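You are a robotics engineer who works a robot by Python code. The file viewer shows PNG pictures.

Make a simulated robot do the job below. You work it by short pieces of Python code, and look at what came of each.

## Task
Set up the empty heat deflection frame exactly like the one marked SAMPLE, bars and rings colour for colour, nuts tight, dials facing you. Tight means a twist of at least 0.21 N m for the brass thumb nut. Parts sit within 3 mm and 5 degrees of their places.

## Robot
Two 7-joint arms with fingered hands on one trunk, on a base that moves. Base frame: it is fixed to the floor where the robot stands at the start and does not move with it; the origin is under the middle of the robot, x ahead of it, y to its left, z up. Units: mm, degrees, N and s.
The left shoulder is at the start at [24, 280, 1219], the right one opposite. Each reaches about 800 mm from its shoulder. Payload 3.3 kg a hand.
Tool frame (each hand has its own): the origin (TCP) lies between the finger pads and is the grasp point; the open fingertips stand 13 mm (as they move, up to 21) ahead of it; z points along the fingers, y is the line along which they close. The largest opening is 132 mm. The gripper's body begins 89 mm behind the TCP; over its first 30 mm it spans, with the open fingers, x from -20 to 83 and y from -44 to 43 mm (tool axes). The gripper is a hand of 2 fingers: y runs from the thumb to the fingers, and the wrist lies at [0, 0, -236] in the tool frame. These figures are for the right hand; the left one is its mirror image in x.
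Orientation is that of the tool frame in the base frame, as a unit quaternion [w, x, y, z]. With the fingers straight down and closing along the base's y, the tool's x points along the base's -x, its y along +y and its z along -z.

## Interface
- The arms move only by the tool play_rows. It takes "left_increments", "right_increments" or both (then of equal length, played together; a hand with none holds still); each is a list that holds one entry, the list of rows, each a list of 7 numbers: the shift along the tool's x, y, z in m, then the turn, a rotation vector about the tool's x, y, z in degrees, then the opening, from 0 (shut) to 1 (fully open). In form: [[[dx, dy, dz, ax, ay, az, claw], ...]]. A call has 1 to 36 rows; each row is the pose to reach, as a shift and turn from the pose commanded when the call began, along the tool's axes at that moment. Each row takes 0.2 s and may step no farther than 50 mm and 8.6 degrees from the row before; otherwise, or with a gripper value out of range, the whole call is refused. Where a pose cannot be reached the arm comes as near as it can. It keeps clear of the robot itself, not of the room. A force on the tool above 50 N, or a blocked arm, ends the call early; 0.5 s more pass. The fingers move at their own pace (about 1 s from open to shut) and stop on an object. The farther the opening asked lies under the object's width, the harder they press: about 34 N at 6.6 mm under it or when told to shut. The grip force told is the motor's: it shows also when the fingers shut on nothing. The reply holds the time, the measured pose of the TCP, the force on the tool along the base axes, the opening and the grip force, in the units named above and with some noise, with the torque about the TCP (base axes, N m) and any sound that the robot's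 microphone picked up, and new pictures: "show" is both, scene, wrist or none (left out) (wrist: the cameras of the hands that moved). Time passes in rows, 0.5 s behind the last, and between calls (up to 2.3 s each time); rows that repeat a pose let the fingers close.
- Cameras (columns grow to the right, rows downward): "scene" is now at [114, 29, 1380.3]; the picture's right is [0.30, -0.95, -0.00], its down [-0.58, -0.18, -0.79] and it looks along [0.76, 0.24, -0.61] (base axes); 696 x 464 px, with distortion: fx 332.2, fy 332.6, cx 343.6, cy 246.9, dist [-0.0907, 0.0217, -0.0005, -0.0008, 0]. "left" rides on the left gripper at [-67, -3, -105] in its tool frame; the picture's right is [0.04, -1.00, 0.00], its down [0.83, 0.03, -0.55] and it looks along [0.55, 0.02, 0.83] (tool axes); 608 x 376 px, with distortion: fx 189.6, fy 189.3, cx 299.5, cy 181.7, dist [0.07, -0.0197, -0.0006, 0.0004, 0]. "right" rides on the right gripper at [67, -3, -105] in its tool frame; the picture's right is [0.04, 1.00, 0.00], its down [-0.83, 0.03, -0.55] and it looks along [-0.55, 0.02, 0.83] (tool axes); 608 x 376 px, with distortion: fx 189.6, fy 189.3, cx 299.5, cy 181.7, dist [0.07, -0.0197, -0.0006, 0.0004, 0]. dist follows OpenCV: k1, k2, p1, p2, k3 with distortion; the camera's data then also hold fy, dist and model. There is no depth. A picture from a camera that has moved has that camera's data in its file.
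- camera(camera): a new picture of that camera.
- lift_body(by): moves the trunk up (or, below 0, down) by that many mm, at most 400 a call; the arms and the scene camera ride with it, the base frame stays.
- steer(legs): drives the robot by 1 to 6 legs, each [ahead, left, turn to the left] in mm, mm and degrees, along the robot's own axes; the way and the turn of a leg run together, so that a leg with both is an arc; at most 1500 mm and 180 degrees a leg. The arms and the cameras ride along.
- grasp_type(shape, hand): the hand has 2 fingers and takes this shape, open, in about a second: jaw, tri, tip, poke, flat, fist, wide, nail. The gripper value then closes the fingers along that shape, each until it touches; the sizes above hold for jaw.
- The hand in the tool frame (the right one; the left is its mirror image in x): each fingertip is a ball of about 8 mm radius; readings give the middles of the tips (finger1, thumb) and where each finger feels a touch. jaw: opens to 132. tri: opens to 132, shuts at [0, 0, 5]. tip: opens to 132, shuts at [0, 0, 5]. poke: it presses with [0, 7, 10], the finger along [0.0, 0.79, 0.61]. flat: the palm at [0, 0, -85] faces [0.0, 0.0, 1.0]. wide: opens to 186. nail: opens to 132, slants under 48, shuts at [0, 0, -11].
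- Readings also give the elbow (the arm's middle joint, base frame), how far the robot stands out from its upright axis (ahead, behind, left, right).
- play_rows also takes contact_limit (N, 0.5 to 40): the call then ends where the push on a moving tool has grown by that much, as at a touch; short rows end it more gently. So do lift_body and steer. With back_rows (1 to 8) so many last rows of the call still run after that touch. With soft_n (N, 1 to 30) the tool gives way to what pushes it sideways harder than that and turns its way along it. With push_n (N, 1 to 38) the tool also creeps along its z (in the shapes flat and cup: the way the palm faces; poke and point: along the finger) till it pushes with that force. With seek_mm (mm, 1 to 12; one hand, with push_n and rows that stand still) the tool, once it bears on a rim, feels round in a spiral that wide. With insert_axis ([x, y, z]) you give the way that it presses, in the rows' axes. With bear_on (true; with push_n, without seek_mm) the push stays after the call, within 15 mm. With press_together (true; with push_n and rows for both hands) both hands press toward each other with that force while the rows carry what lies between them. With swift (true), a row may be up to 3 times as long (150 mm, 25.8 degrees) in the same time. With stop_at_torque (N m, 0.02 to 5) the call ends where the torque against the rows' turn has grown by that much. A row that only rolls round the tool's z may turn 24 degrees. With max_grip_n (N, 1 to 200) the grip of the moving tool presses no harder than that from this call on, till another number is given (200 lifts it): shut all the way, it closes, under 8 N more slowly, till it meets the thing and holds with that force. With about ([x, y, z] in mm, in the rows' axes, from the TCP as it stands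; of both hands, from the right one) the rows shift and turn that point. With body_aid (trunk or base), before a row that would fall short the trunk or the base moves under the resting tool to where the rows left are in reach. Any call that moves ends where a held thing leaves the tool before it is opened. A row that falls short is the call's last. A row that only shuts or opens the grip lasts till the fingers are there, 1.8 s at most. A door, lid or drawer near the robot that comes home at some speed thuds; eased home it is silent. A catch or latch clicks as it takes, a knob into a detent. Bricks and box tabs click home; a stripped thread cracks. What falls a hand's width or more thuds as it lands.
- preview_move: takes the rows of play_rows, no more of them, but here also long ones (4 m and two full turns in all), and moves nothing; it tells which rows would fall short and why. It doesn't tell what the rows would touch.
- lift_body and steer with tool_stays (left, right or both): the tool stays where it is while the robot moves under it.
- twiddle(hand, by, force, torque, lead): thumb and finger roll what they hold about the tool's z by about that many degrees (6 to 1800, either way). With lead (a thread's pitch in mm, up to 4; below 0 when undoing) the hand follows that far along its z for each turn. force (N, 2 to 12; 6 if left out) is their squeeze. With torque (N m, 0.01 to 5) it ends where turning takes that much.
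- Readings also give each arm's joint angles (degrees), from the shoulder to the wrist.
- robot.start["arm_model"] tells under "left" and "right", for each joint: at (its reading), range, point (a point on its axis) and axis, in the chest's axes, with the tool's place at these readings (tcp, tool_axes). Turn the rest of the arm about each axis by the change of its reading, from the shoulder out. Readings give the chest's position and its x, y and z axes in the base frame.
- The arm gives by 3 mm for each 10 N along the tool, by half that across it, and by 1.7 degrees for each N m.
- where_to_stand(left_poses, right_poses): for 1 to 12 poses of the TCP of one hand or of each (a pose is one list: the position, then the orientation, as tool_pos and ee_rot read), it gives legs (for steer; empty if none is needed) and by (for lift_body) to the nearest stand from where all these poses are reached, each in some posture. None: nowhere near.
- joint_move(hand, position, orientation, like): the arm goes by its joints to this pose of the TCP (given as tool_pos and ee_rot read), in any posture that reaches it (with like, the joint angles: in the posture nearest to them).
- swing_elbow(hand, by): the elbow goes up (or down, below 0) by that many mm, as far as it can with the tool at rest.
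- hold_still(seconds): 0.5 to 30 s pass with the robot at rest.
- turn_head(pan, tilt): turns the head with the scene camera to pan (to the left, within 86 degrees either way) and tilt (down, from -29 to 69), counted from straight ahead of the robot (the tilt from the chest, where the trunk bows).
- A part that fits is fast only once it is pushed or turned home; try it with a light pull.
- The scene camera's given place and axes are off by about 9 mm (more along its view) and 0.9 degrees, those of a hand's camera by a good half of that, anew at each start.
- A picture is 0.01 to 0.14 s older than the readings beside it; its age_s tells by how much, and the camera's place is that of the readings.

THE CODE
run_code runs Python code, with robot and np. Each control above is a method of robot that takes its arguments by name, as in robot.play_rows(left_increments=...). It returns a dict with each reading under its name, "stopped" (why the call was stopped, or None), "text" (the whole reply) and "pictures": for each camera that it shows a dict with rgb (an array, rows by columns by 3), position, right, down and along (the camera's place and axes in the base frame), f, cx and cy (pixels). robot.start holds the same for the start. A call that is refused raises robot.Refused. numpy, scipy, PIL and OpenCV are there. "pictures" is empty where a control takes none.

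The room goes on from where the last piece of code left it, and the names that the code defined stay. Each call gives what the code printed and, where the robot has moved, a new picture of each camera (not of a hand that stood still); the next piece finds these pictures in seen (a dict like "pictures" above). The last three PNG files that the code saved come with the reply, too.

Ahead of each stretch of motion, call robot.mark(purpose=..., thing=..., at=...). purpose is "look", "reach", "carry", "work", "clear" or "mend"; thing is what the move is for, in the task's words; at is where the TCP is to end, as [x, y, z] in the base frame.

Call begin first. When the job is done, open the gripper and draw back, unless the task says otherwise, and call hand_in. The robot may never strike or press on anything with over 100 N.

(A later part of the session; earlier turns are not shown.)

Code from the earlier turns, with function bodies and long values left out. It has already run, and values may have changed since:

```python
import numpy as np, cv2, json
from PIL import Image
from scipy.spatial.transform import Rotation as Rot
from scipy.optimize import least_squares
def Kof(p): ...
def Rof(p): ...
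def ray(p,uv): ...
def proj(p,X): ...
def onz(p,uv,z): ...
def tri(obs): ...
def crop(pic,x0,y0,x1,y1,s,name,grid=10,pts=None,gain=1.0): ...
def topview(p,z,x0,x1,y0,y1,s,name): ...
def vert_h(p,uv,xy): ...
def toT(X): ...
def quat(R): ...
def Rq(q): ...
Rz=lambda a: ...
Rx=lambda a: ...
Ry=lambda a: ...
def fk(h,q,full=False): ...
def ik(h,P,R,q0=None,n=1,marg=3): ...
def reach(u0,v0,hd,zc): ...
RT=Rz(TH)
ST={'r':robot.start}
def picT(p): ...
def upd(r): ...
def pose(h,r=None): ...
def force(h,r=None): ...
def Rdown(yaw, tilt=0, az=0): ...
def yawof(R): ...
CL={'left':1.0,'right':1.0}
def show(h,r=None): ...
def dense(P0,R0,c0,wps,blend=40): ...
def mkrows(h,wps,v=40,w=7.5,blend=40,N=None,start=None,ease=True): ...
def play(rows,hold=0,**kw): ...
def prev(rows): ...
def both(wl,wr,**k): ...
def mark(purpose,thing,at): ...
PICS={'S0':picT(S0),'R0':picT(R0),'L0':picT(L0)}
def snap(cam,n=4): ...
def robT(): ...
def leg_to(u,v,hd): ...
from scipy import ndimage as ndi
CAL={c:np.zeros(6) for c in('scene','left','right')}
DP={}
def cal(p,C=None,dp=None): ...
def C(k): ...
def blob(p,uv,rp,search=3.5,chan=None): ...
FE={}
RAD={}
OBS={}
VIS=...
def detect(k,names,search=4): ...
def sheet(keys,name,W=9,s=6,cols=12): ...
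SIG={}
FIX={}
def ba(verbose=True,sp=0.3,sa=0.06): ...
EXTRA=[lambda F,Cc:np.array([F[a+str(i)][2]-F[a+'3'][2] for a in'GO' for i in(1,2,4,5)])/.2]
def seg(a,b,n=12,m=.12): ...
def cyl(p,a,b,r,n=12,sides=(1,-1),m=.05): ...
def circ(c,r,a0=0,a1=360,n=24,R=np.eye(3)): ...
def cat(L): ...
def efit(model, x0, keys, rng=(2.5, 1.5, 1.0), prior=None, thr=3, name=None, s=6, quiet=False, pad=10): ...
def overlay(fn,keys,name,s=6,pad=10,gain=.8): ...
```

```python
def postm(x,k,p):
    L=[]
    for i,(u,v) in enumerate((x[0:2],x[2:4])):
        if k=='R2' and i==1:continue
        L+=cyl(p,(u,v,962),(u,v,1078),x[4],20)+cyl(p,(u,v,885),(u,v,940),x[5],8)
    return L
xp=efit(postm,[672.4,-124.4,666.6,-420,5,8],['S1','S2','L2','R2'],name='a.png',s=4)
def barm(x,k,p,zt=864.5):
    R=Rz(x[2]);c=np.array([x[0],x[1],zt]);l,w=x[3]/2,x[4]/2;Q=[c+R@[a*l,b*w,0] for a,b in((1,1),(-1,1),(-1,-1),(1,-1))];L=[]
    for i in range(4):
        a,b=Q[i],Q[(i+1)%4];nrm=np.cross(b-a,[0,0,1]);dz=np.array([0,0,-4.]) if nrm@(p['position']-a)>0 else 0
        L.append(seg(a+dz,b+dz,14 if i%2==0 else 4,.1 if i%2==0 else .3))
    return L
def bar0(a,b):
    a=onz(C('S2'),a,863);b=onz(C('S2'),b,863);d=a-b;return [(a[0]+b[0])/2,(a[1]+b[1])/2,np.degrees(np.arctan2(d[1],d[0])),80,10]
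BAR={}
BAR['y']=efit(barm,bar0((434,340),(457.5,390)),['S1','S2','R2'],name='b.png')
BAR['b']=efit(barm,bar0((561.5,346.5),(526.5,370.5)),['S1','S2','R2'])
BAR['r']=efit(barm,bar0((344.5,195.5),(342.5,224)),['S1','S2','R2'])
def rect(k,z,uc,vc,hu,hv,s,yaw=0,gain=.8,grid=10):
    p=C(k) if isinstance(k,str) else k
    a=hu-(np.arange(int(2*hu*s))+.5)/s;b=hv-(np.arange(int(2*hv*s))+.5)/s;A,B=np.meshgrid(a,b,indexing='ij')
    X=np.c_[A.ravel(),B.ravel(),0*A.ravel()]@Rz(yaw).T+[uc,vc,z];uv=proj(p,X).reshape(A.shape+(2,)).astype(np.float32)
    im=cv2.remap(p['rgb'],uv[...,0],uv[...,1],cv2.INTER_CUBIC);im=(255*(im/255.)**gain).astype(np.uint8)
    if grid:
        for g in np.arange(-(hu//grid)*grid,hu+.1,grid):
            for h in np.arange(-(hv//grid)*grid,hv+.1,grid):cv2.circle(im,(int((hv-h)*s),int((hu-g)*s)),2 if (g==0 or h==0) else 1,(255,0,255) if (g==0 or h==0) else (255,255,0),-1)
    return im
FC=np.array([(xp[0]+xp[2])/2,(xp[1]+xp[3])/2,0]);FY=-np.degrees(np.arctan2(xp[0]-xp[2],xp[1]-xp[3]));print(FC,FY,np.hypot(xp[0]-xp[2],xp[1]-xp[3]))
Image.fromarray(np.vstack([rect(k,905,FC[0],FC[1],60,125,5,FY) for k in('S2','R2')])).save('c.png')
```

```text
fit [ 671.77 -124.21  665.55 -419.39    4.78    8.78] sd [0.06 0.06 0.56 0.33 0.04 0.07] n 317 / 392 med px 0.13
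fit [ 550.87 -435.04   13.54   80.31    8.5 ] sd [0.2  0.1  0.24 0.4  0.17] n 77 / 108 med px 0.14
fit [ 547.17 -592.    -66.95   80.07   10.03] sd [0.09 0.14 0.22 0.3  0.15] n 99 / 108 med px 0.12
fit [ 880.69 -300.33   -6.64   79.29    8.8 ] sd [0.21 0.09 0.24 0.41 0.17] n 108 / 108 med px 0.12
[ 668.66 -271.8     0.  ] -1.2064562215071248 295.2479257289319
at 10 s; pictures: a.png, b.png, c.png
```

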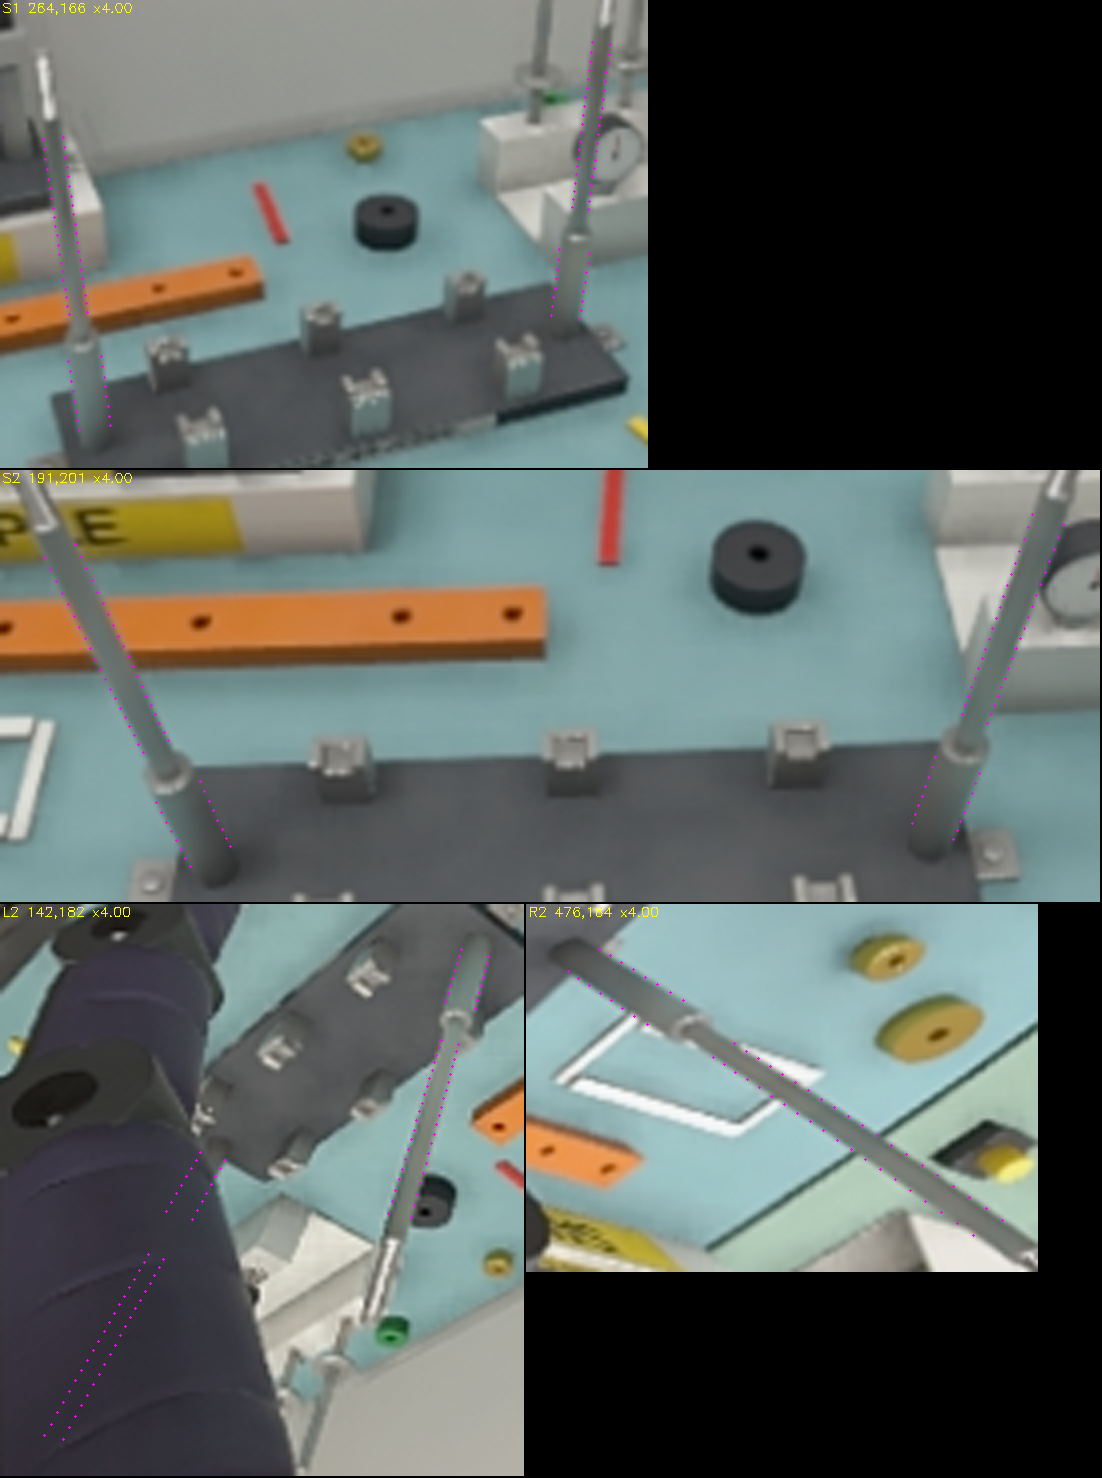

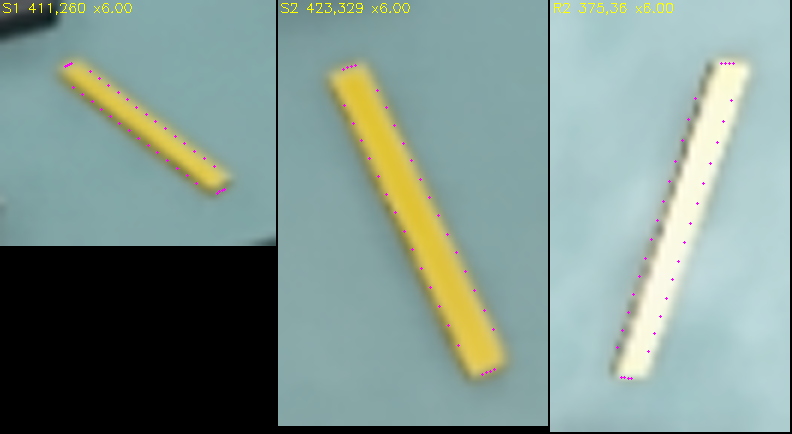

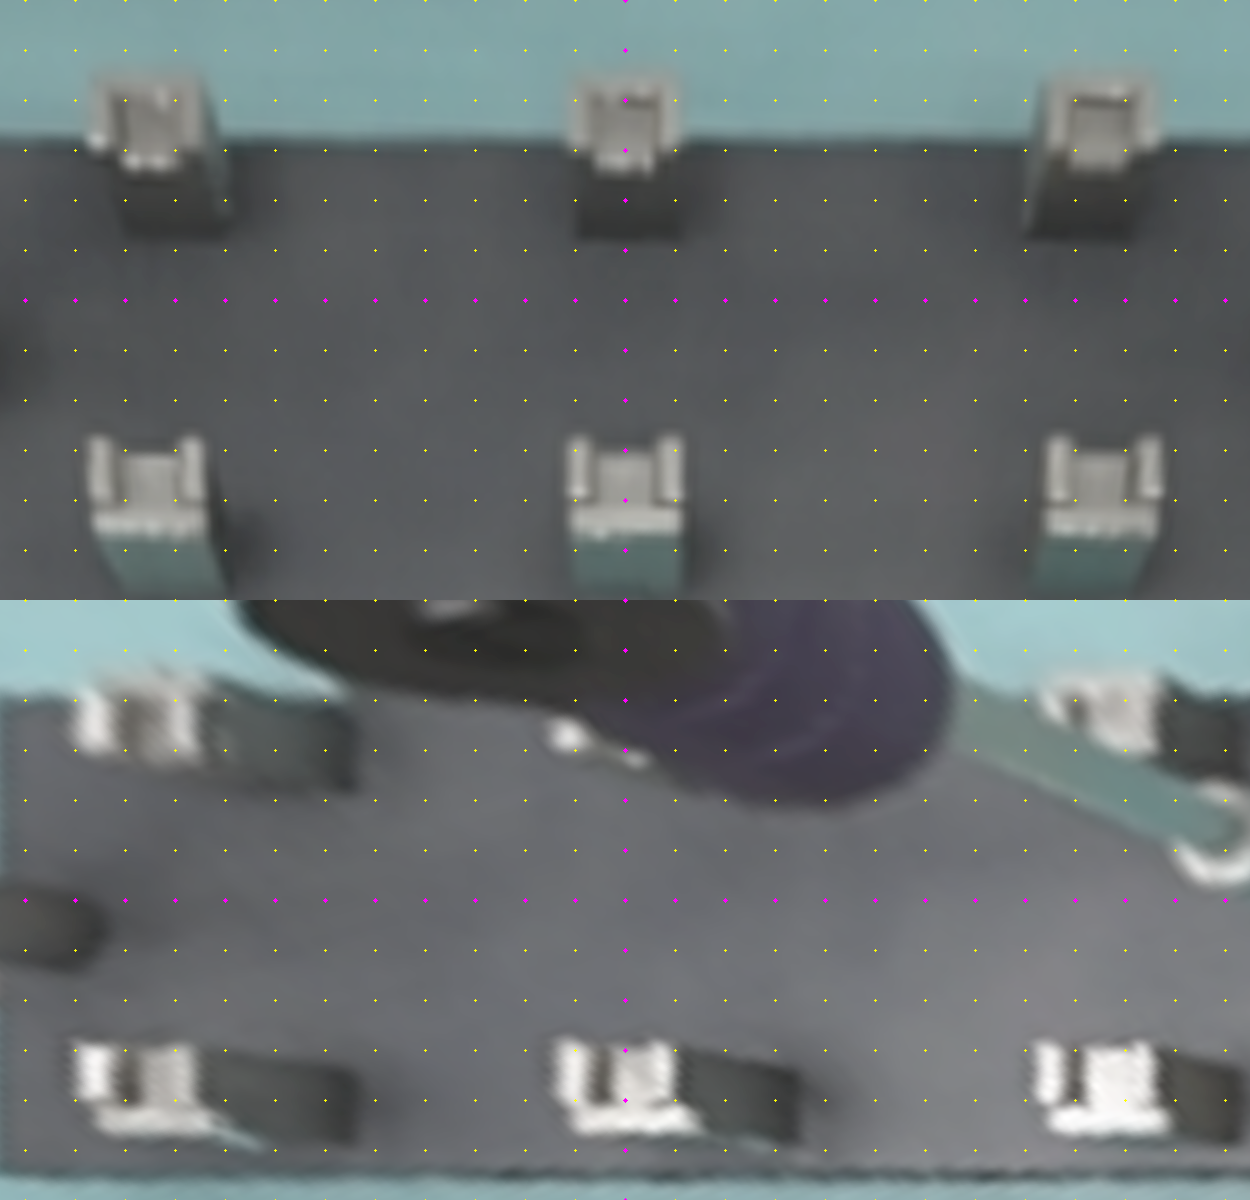

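```python
ZT=860.5
b=BAR['y'];hov=np.array([b[0],b[1],ZT+35])
mark('reach','yellow test bar',hov)
r=upd(robot.grasp_type(shape='nail',hand='right'));print(r['right_fingertips'],r['right_opening'])
rows={'right':mkrows('right',[([570,-470,1000],Rdown(b[2]),.3),(hov,Rdown(b[2]),21/132)],blend=60)}
pv=prev(rows)
if 'every row is in reach' in pv['text']:
    r=play(rows);print(r['right_fingertips'],r['chest position'])
```

```text
[[-0.2, 73.5, 5.4], [-0.1, -73.7, 5.0]] 132.1
preview: every row is in reach
right fingertips at the last pose, as now bent (base frame): [[643.0, 45.0, 891.0], [760.0, -47.0, 891.0]]
right P [ 550.91 -434.93  895.6 ] yaw 13.5 zaxis [0.02 0.11] F [-0.7   1.06 -0.5 ] T [ 0.01 -0.04 -0.01] open 20.5 grip 0.0 q [114, 17, -124, 139, -56, -4, 106] stop None
[[-0.4, 17.4, -11.1], [0.3, -19.5, -12.0]] [402.8, -26.2, 1217.6]
at 14 s; pictures: scene, right
```

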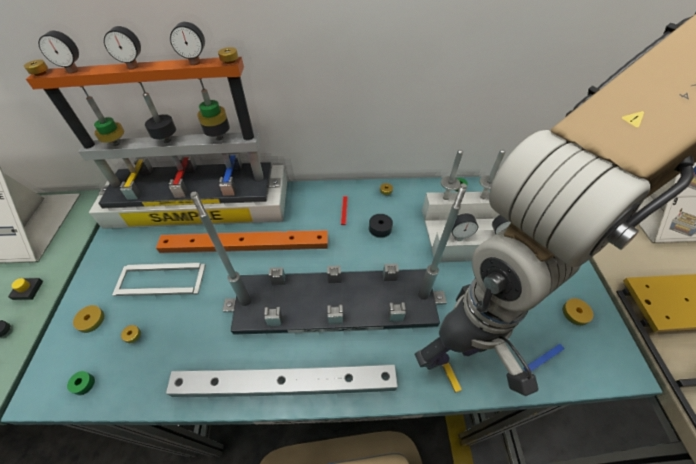

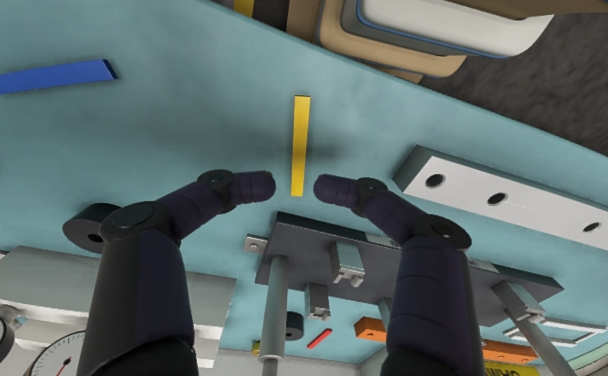

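```python
PICS['R3']=snap('right');PICS['S3']=snap('scene')
detect('R3',['G5','G4','G3','b1','b2','O5'],5);detect('S3',['G1','G2','G3','G4','G5','O1','O2','O3','O4','O5','y1','g1','n1','b2','y2'],3)
print([k for k in OBS if k[0]=='R3'])
ba(['G1','G5','O1','O5','b1','y2'])
def intool(k,h=None):
    p=C(k);P,R=PICS[k]['tool'] if h is None else h;q=dict(p);q['position']=R.T@(p['position']-P)
    for a in('right','down','along'):q[a]=R.T@p[a]
    return q
def onx(p,uv,x):d=ray(p,uv);return p['position']+d*(x-p['position'][0])/d[0]
pt=intool('R3')
for uv,x in[((127,218),12),((443,230),12),((215,178),10),((372,185),10),((262,186),0),((328,188),0),((130,360),0),((432,360),0)]:print(uv,onx(pt,uv,x))
tips=np.array(ST['r']['right_fingertips'])
pts=[]
for t in tips:
    d=t-pt['position'];d/=np.linalg.norm(d);a=np.cross(d,[0,1,0]);a/=np.linalg.norm(a);b_=np.cross(d,a)
    pts+=list(proj(pt,np.array([t+8*(np.cos(s)*a+np.sin(s)*b_) for s in np.linspace(0,6.28,24)])))
crop(PICS['R3'],180,80,420,240,6,'a.png',pts=pts,gain=1.6)
crop(PICS['S3'],400,200,600,410,6,'b.png',gain=1.4)
crop(PICS['R3'],230,200,570,376,4,'c.png',gain=1.3)
```

```text
[('R3', 'G5'), ('R3', 'G4'), ('R3', 'G3'), ('R3', 'b1'), ('R3', 'b2'), ('R3', 'O5')]
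scene [-0.64 -5.88  1.45 -0.36 -0.22  0.2 ] sd [1.06 1.76 1.86 0.1  0.11 0.1 ]
left [ 0.07 -0.69 -0.57 -0.47  0.25 -0.08] sd [0.82 1.41 2.01 0.12 0.11 0.11]
right [ 1.54  0.31  5.75  0.04  0.3  -0.71] sd [1.03 1.47 1.84 0.08 0.09 0.11]
rms 0.1 bad {}
G1 [541.87 -42.75 880.29] [0.43 0.42 1.97] 8
G5 [ 536.01 -337.44  880.19] [0.83 0.72 1.98] 7
O1 [808.19  46.85 875.93] [0.78 0.83 2.06] 7
O5 [ 800.17 -247.89  875.95] [0.96 0.87 2.06] 5
b1 [ 670.21 -579.74  880.67] [1.37 1.07 2.12] 5
y2 [ 618.47 -680.38  871.47] [1.51 1.16 2.22] 5
(127, 218) [ 12.   -56.41 -52.07]
(443, 230) [ 12.    52.99 -51.68]
(215, 178) [ 10.   -39.23 -22.1 ]
(372, 185) [ 10.    38.05 -21.73]
(262, 186) [ -0.   -18.77 -12.91]
(328, 188) [  0.    18.68 -11.87]
(130, 360) [  0.   -36.63 -84.88]
(432, 360) [  0.    35.33 -83.65]
at 14 s; pictures: a.png, b.png, c.png
```

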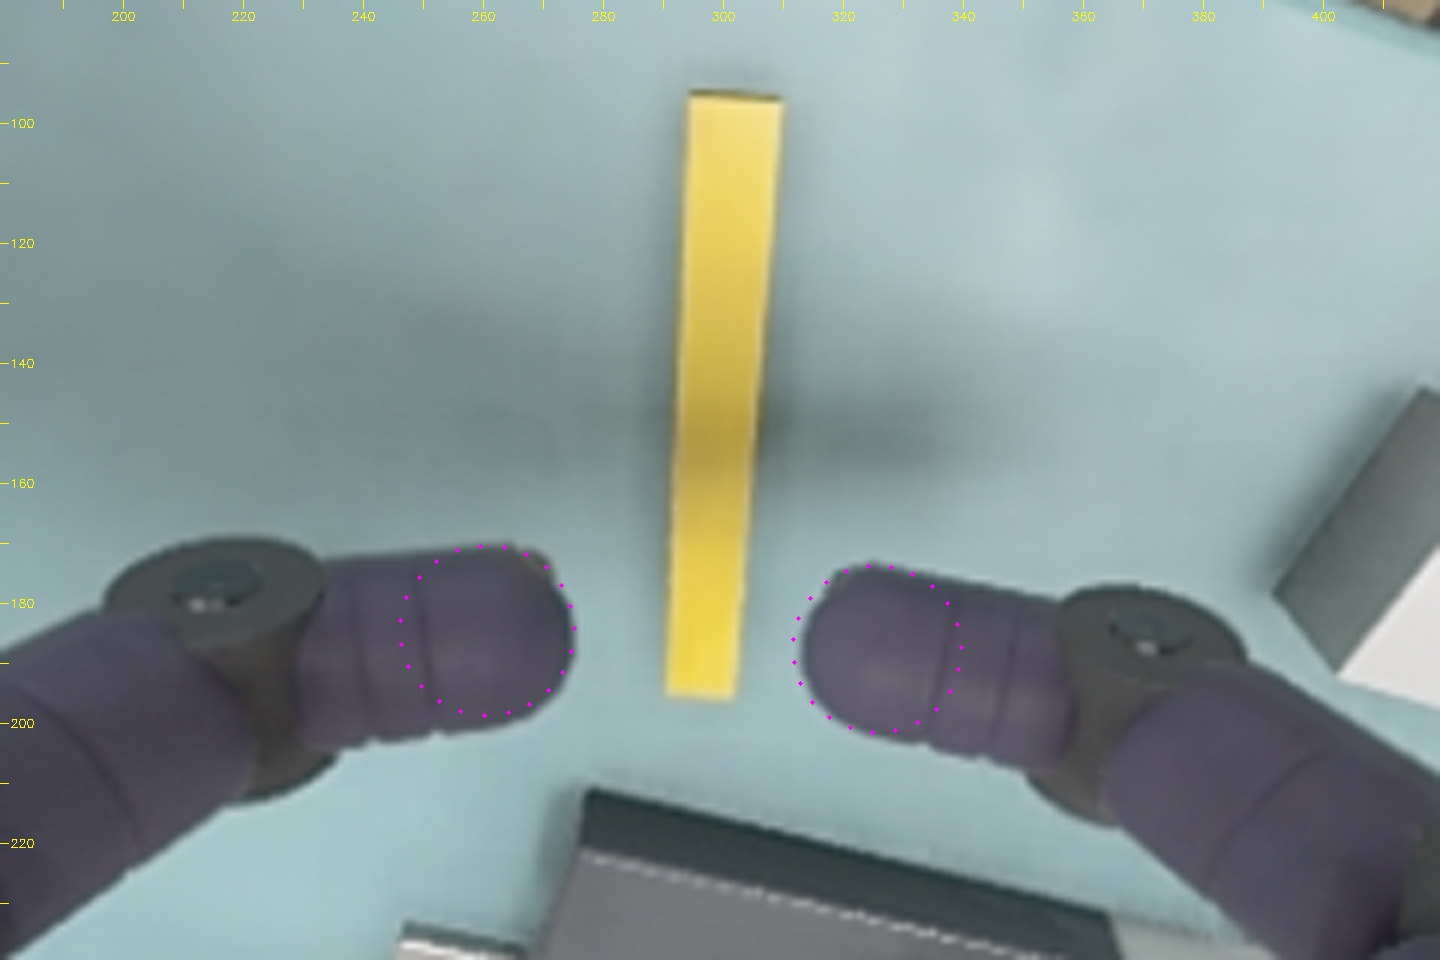

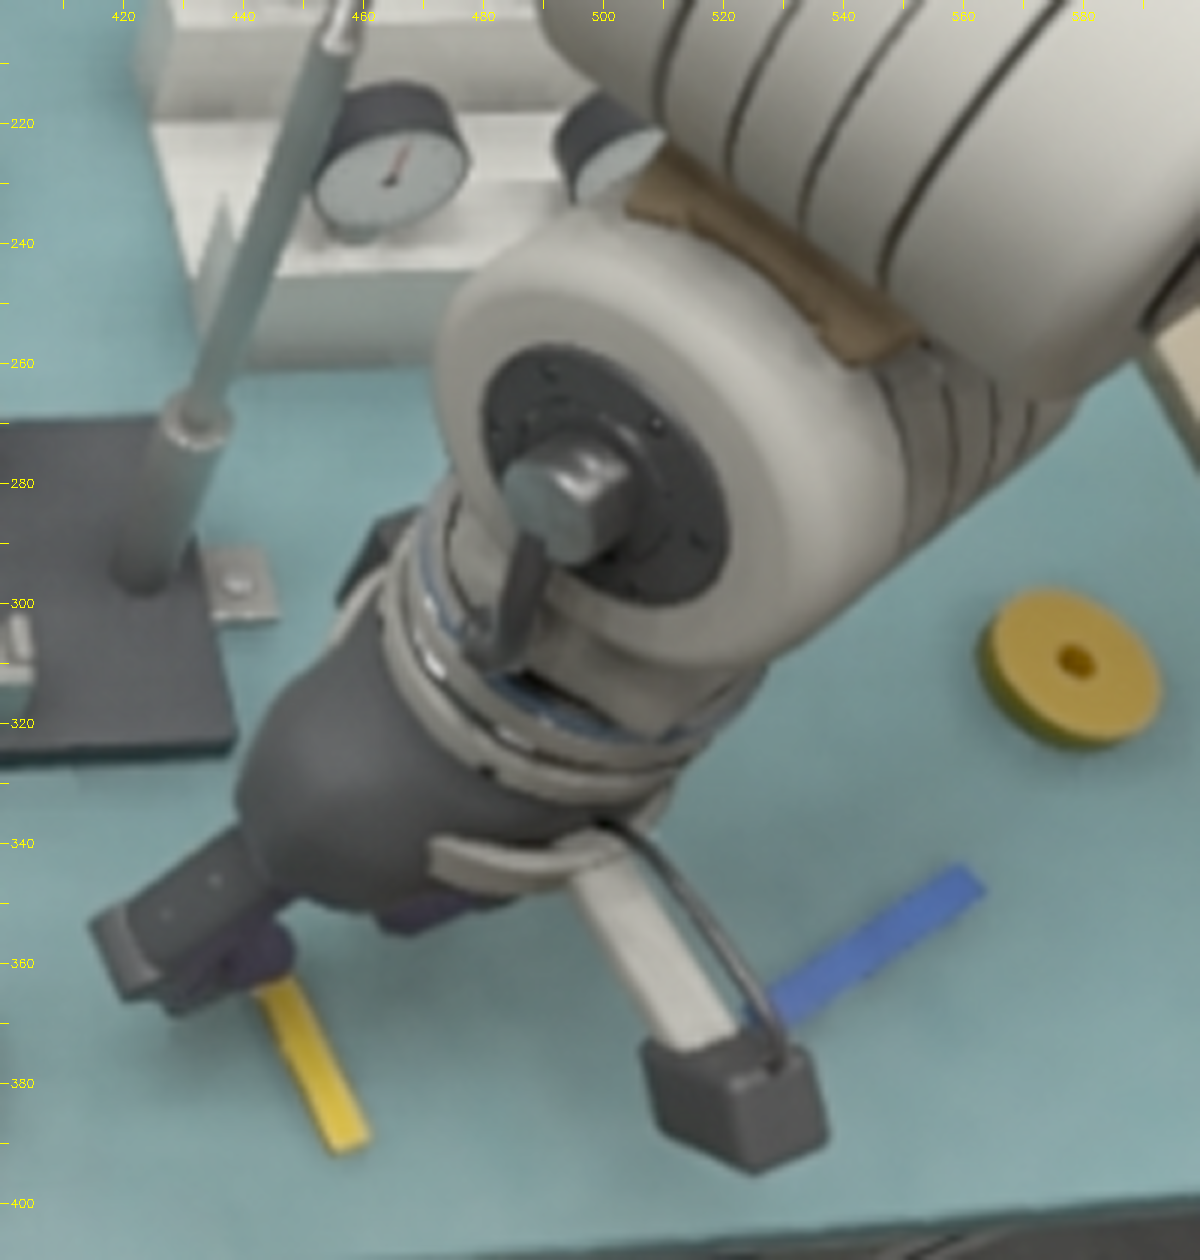

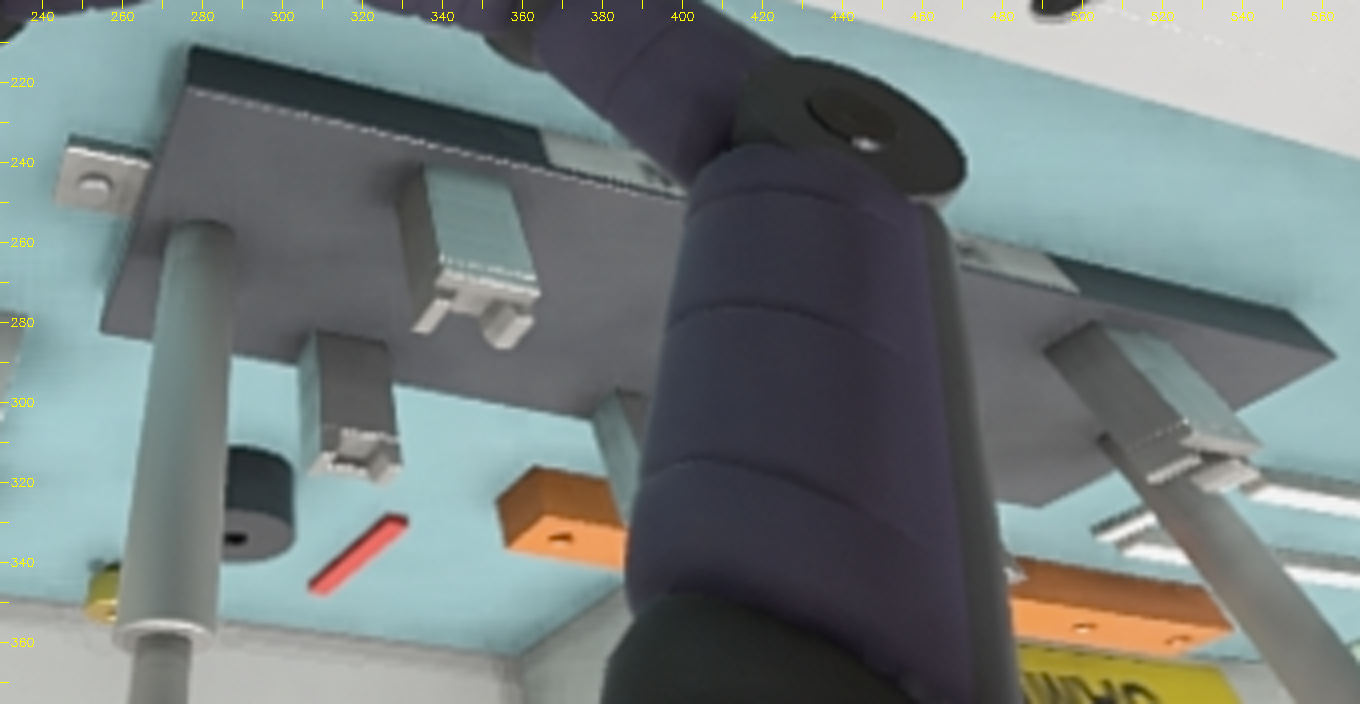

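```python
ZT=860.0
def barm(x,k,p):
    zt=ZT+4;R=Rz(x[2]);c=np.array([x[0],x[1],zt]);l,w=x[3]/2,x[4]/2;Q=[c+R@[a*l,b*w,0] for a,b in((1,1),(-1,1),(-1,-1),(1,-1))];L=[]
    for i in range(4):
        a,b=Q[i],Q[(i+1)%4];nrm=np.cross(b-a,[0,0,1]);dz=np.array([0,0,-4.]) if nrm@(p['position']-a)>0 else 0
        L.append(seg(a+dz,b+dz,14 if i%2==0 else 4,.1 if i%2==0 else .3))
    return L
efit(barm,BAR['y'],['S2','R2']);BAR['y']=efit(barm,BAR['y'],['R3'])
TIPN=np.array([0,-.8,-11.5])
def barpose(c,yaw,ztip,off=19,tilt=10):
    R=Rdown(yaw,tilt,yaw);m=np.array([c[0],c[1],ztip])-off*(Rz(yaw)@[1,0,0]);return m-R@TIPN,R
b=BAR['y'];Pg,Rg=barpose(b,b[2],ZT+12);print(Pg,Rg[:,2])
mark('reach','yellow test bar',Pg)
r=upd(robot.lift_body(by=50,tool_stays='right'));show('right')
rows={'right':mkrows('right',[(Pg+[0,0,8],Rg),(Pg,Rg)],v=12,w=4)}
pv=prev(rows)
if 'every row is in reach' in pv['text']:
    r=play(rows)
    r=play({'right':[[0]*6+[CL['right']]]*5},push_n=3);print(r['text'][:300]);P,R=pose('right');print([P+R@t for t in r['right_fingertips']])
```

```text
fit [ 550.46 -432.09   13.51   79.89    7.76] sd [0.11 0.11 0.32 0.23 0.22] n 46 / 72 med px 0.11
fit [ 549.64 -427.26   13.31   79.8    22.23] sd [0.12 0.11 0.19 0.24 0.23] n 20 / 36 med px 0.11
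[ 532.91 -430.4   860.67] [ 0.17  0.04 -0.98]
right P [ 550.8  -434.58  895.6 ] yaw 13.5 zaxis [0.02 0.11] F [-0.17 -0.38  0.7 ] T [-0.02 -0.01  0.02] open 20.3 grip 0.0 q [105, 15, -129, 133, -54, -12, 101] stop None
preview: every row is in reach
right fingertips at the last pose, as now bent (base frame): [[669.0, 1.0, 872.0], [698.0, -22.0, 873.0]]
right P [ 531.62 -430.18  861.3 ] yaw 13.61 zaxis [9.55 1.99] F [-0.43 -1.19  0.9 ] T [ 0.    0.04 -0.02] open 20.3 grip 0.2 q [92, 8, -129, 138, -66, -35, 116] stop None
right P [ 532.73 -430.54  858.  ] yaw 13.61 zaxis [9.55 1.99] F [-0.43  0.59  0.7 ] T [0.02 0.06 0.  ] open 20.4 grip 0.0 q [91, 8, -129, 137, -66, -36, 115] stop None
time: 18.0
left_tool_pos: [384.3, 435.7, 1214.5]
left_ee_rot: [0.003, 1.0, -0.021, 0.0]
left_contact_force: [-0.5, 0.0, 0.5]
left_mean force: [-0.1, -0.03, 0.06]
left_torque: [0.01, 0.0, -0.03]
left_opening: 131.7
left_finger_force: 0.1
left_shape: jaw
left_fingertips: [[0.1, 73.9, 4.6], [-0.1, -75.
[array([ 527.23, -413.91,  868.92]), array([ 534.96, -450.  ,  869.87])]
at 18 s; pictures: scene, right, left
```

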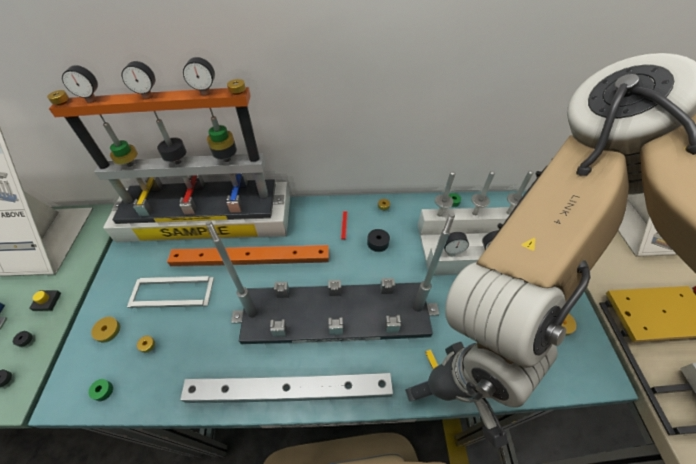

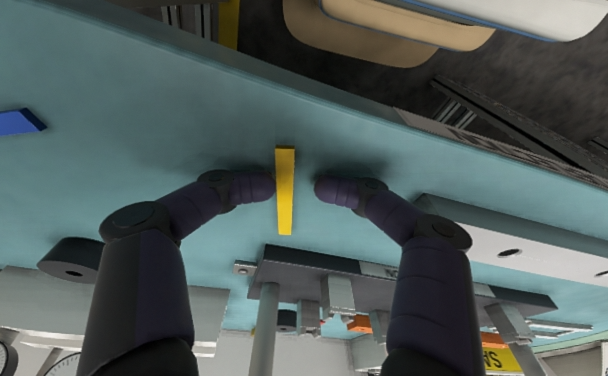

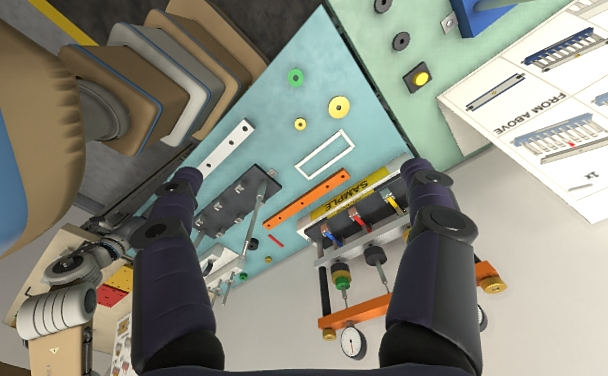

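```python
print({k:v for k,v in ST['r'].items() if k.startswith('right_')})
PICS['R4']=snap('right');PICS['S4']=snap('scene');PICS['L4']=snap('left')
def barm2(x,k,p):
    zt=x[5];R=Rz(x[2]);c=np.array([x[0],x[1],zt]);l,w=x[3]/2,x[4]/2;Q=[c+R@[a*l,b*w,0] for a,b in((1,1),(-1,1),(-1,-1),(1,-1))];L=[]
    for i in range(4):
        a,b=Q[i],Q[(i+1)%4];nrm=np.cross(b-a,[0,0,1]);nrm/=np.linalg.norm(nrm)
        L.append(seg(a,b,14 if i%2==0 else 4,.1 if i%2==0 else .3))
    return L
x=efit(barm2,[550.5,-432.5,13.5,80,10,866],['R3','R4','R2','S2'],rng=(4,2.5,1.5),prior=[5,5,3,1,1,5],name='a.png')
crop(PICS['R4'],220,130,380,250,8,'b.png',gain=1.8)
```

```text
{'right_tool_pos': [684.9, -8.9, 858.0], 'right_ee_rot': [0.078, -0.434, 0.897, 0.035], 'right_contact_force': [-0.7, 0.2, 0.7], 'right_mean force': [0.06, 0.0, -0.21], 'right_torque': [-0.02, 0.06, 0.0], 'right_opening': 20.4, 'right_finger_force': 0.0, 'right_shape': 'nail', 'right_fingertips': [[-0.4, 17.4, -11.1], [0.3, -19.5, -12.0]], 'right_touch': [[5.6, 13.4, -3.6], None], 'right_joint angles': [91.4, 8.1, -129.2, 137.2, -65.5, -35.8, 115.4], 'right_elbow': [830.0, -38.9, 1255.6]}
fit [ 550.4  -433.48   13.37   80.17    9.8   864.93] sd [0.09 0.05 0.12 0.15 0.08 0.13] n 144 / 144 med px 0.14
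at 18 s; pictures: a.png, b.png
```

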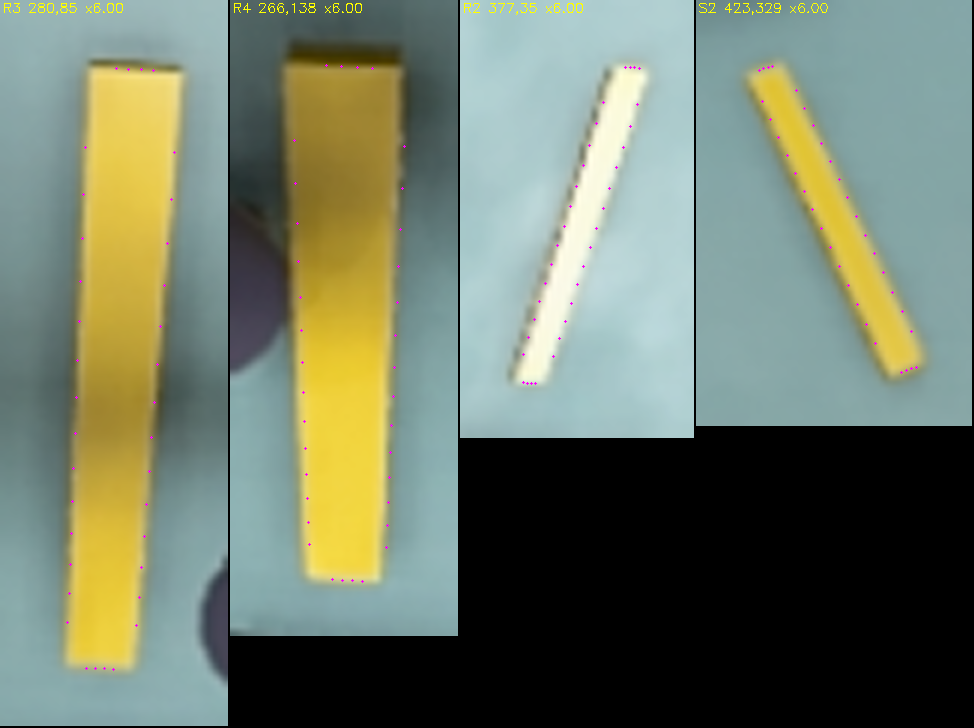

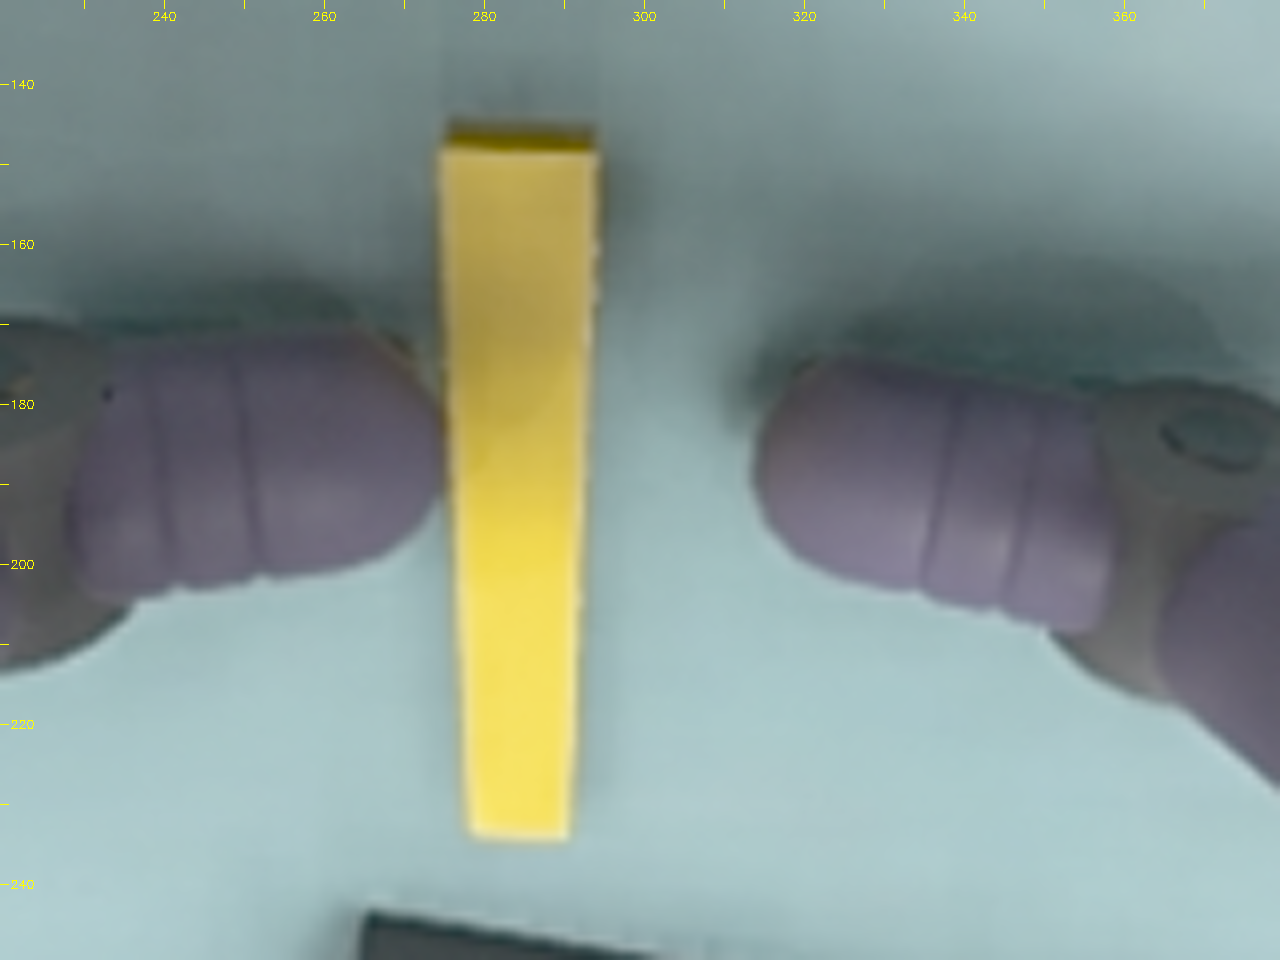

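```python
ZT=860.6;BAR['y']=x;b=x
Pg,Rg=barpose([b[0],b[1]-.3],b[2],ZT+9.3)
mark('mend','yellow test bar',Pg)
r=play({'right':mkrows('right',[(Pg,Rg)],v=4,w=4)})
mark('reach','yellow test bar',Pg)
def still(h,n,c=None):return {h:[[0]*6+[CL[h] if c is None else c]]*n}
r=play(still('right',6),push_n=3);print(r['right_touch'],r.get('right_mean force'))
r=play(still('right',4,0),push_n=3,max_grip_n=5);print(r['right_touch'],r['right_fingertips'],r.get('right_mean force'))
```

```text
right P [ 534.58 -435.95  858.8 ] yaw 13.8 zaxis [9.98 2.38] F [ 0.07 -0.56  0.2 ] T [ 0.02 -0.04  0.  ] open 20.4 grip 0.1 q [91, 10, -130, 138, -65, -38, 114] stop None
right P [ 534.54 -436.17  858.8 ] yaw 13.8 zaxis [9.87 2.4 ] F [0.02 1.   4.4 ] T [-0.04  0.02  0.  ] open 21.4 grip 0.0 q [91, 10, -130, 138, -65, -37, 114] stop None
[[5.4, 13.1, -3.0], [4.6, -12.2, -3.4]] [0.05, -0.03, 3.13]
right P [ 534.93 -435.83  857.  ] yaw 13.64 zaxis [9.85 2.28] F [-0.29 -0.53  2.6 ] T [-0.   -0.02  0.01] open 6.4 grip 4.8 q [91, 10, -130, 138, -65, -38, 114] stop None
[[-0.1, 3.1, -6.6], [0.9, -5.7, -6.1]] [[0.1, 9.6, -12.6], [-0.1, -11.9, -12.1]] [-0.16, 0.15, 2.56]
at 22 s; pictures: scene, right
```

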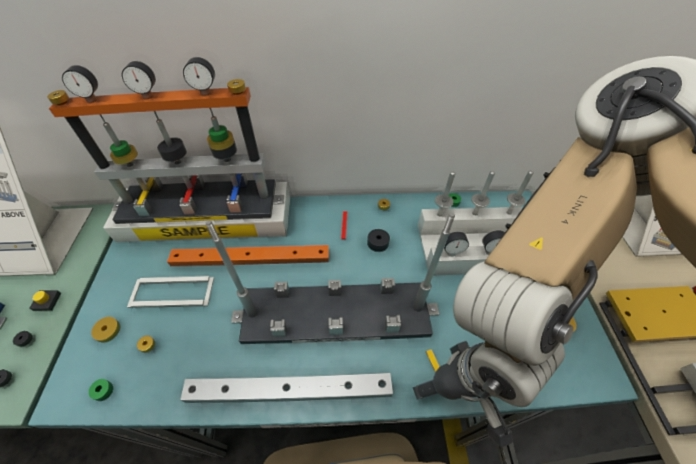

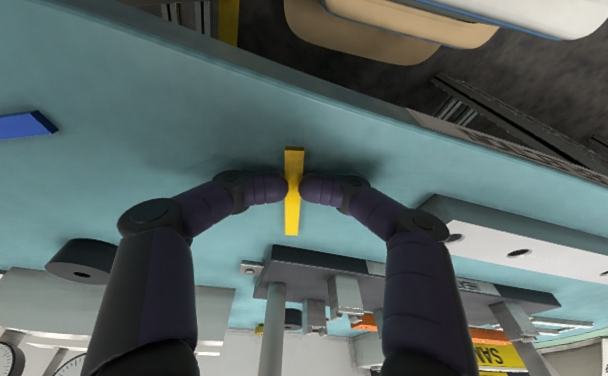

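```python
def station(i):return FC+Rz(FY)@[0,95.4*(1-i),0]
P,R=pose('right');s=station(0)
Ph,Rh=barpose(s[:2]-[4,0],FY,905+8+22)
mark('carry','yellow test bar',Ph)
up=mkrows('right',[(P+[0,0,24],R)],v=8,ease=False)
r2=mkrows('right',[(P+[0,0,24],R),(P+[5,10,75],None),([600,-230,945],Rh),(Ph,Rh)],v=35,blend=40,ease=True)
r2=r2[np.linalg.norm(r2[:,:3],axis=1)>0.034]
rows={'right':np.r_[up,r2]};print(len(rows['right']),np.linalg.norm(np.diff(rows['right'][:,:3],axis=0),axis=1)*1000)
pv=prev(rows)
if 'every row is in reach' in pv['text']:
    r=play(rows);print(r['right_touch'],r['right_fingertips'])
```

```text
15 [ 6.    6.    6.   19.68 31.98 33.26 33.51 33.51 33.51 33.5  33.43 33.41 26.81 10.05]
preview: right hand would fall short: row 11, 13, 14, 15 (row 11: the arm would meet the robot's body; short by 7.0 mm and 1.0 degrees; no clear posture reaches the last pose from here; it does with the base 71.0 mm ahead and 71.0 to the left; it does with the tool turned by [2.0, 15.0, 2.0] degrees about the base axes; with body_aid the robot looks for a place from which the rows are in reach)
right fingertips at the last pose, as now bent (base frame): [[612.0, 269.0, 935.0], [625.0, 252.0, 936.0]]
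at 22 s; pictures: scene
```

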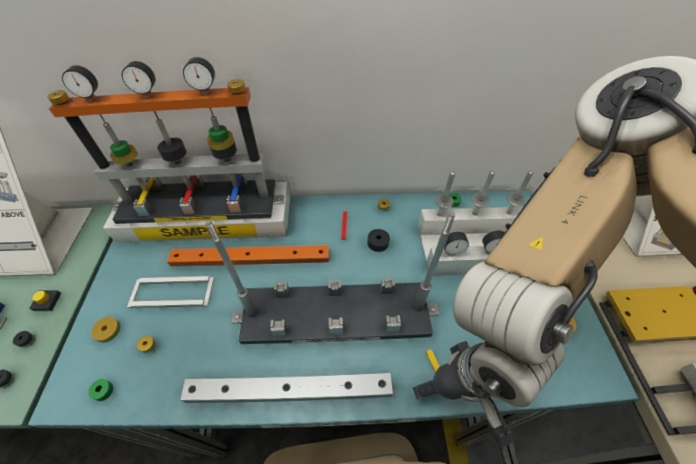

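```python
def pz(P,R):return [float(a) for a in RT@np.array(P,float)]+[float(a) for a in quat(RT@R)]
def wts(L=None,R=None):
    a={}
    if L:a['left_poses']=[pz(*p) for p in L]
    if R:a['right_poses']=[pz(*p) for p in R]
    r=robot.where_to_stand(**a);u,v,h=robT()
    if r.get('legs') is None:print(r['text']);return
    for a_,l,t in r['legs']:
        tt=np.radians(t);M=np.eye(2) if abs(t)<1e-6 else np.array([[np.sin(tt),-(1-np.cos(tt))],[1-np.cos(tt),np.sin(tt)]])/tt
        d=Rz(h)[:2,:2]@M@[a_,l];u+=d[0];v+=d[1];h+=t
    print('stand',round(u),round(v),round(h),'by',r['by'])
ypl=barpose(station(0),FY,913);bpk=barpose(BAR['b'],113,ZT+9);bpl=barpose(station(2),FY,913);rpk=barpose(BAR['r'],-6.6,ZT+9,0,0);rpl=barpose(station(1),FY,913,0,0)
gpk=lambda y:([539,-190,872],Rdown(y));gup=lambda y:([668.7,-272,1135],Rdown(y));gdn=lambda y:([668.7,-272,962],Rdown(y))
wts(R=[ypl,bpk,bpl])
wts(R=[ypl,bpk,bpl,rpk,rpl])
wts(R=[ypl,bpk,bpl,rpk,rpl],L=[gpk(89),gup(89),gdn(89)])
wts(R=[ypl,bpk,bpl,rpk,rpl,gpk(89),gup(89),gdn(89)])
wts(L=[gpk(89),gup(89),gdn(89)])
```

```text
stand 288 -196 5 by 0.0
stand 356 -115 35 by 100.0
legs: None
by: None
stand 356 -115 5 by 0.0
stand 300 -345 5 by 0.0
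at 22 s; pictures: scene
```

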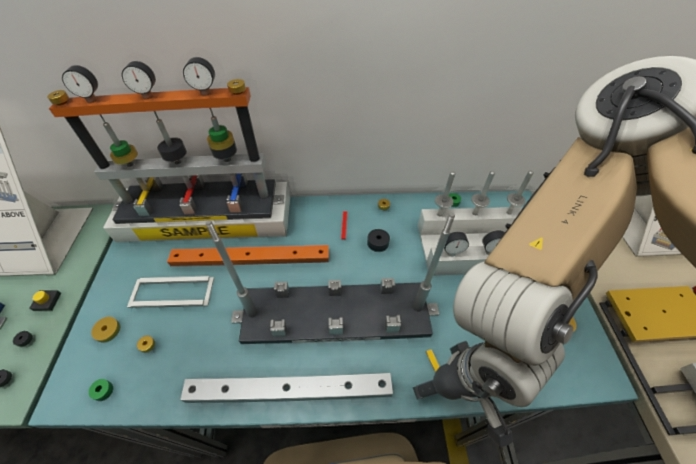

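```python
print(pv.keys())
print('edge',[onz(C('S2'),uv,ZT) for uv in[(3,421),(330,413),(660,394)]])
crop(PICS['L1'],0,0,290,260,4,'a.png',gain=1.2)
crop(PICS['L2'],0,0,290,260,4,'b.png',gain=1.2)
```

```text
dict_keys(['stopped', 'text', 'right hand would fall short', 'right fingertips at the last pose, as now bent (base frame)', 'pictures'])
edge [array([497.74, 215.92, 860.6 ]), array([ 494.65, -258.  ,  860.6 ]), array([ 476.47, -751.75,  860.6 ])]
at 22 s; pictures: a.png, b.png
```

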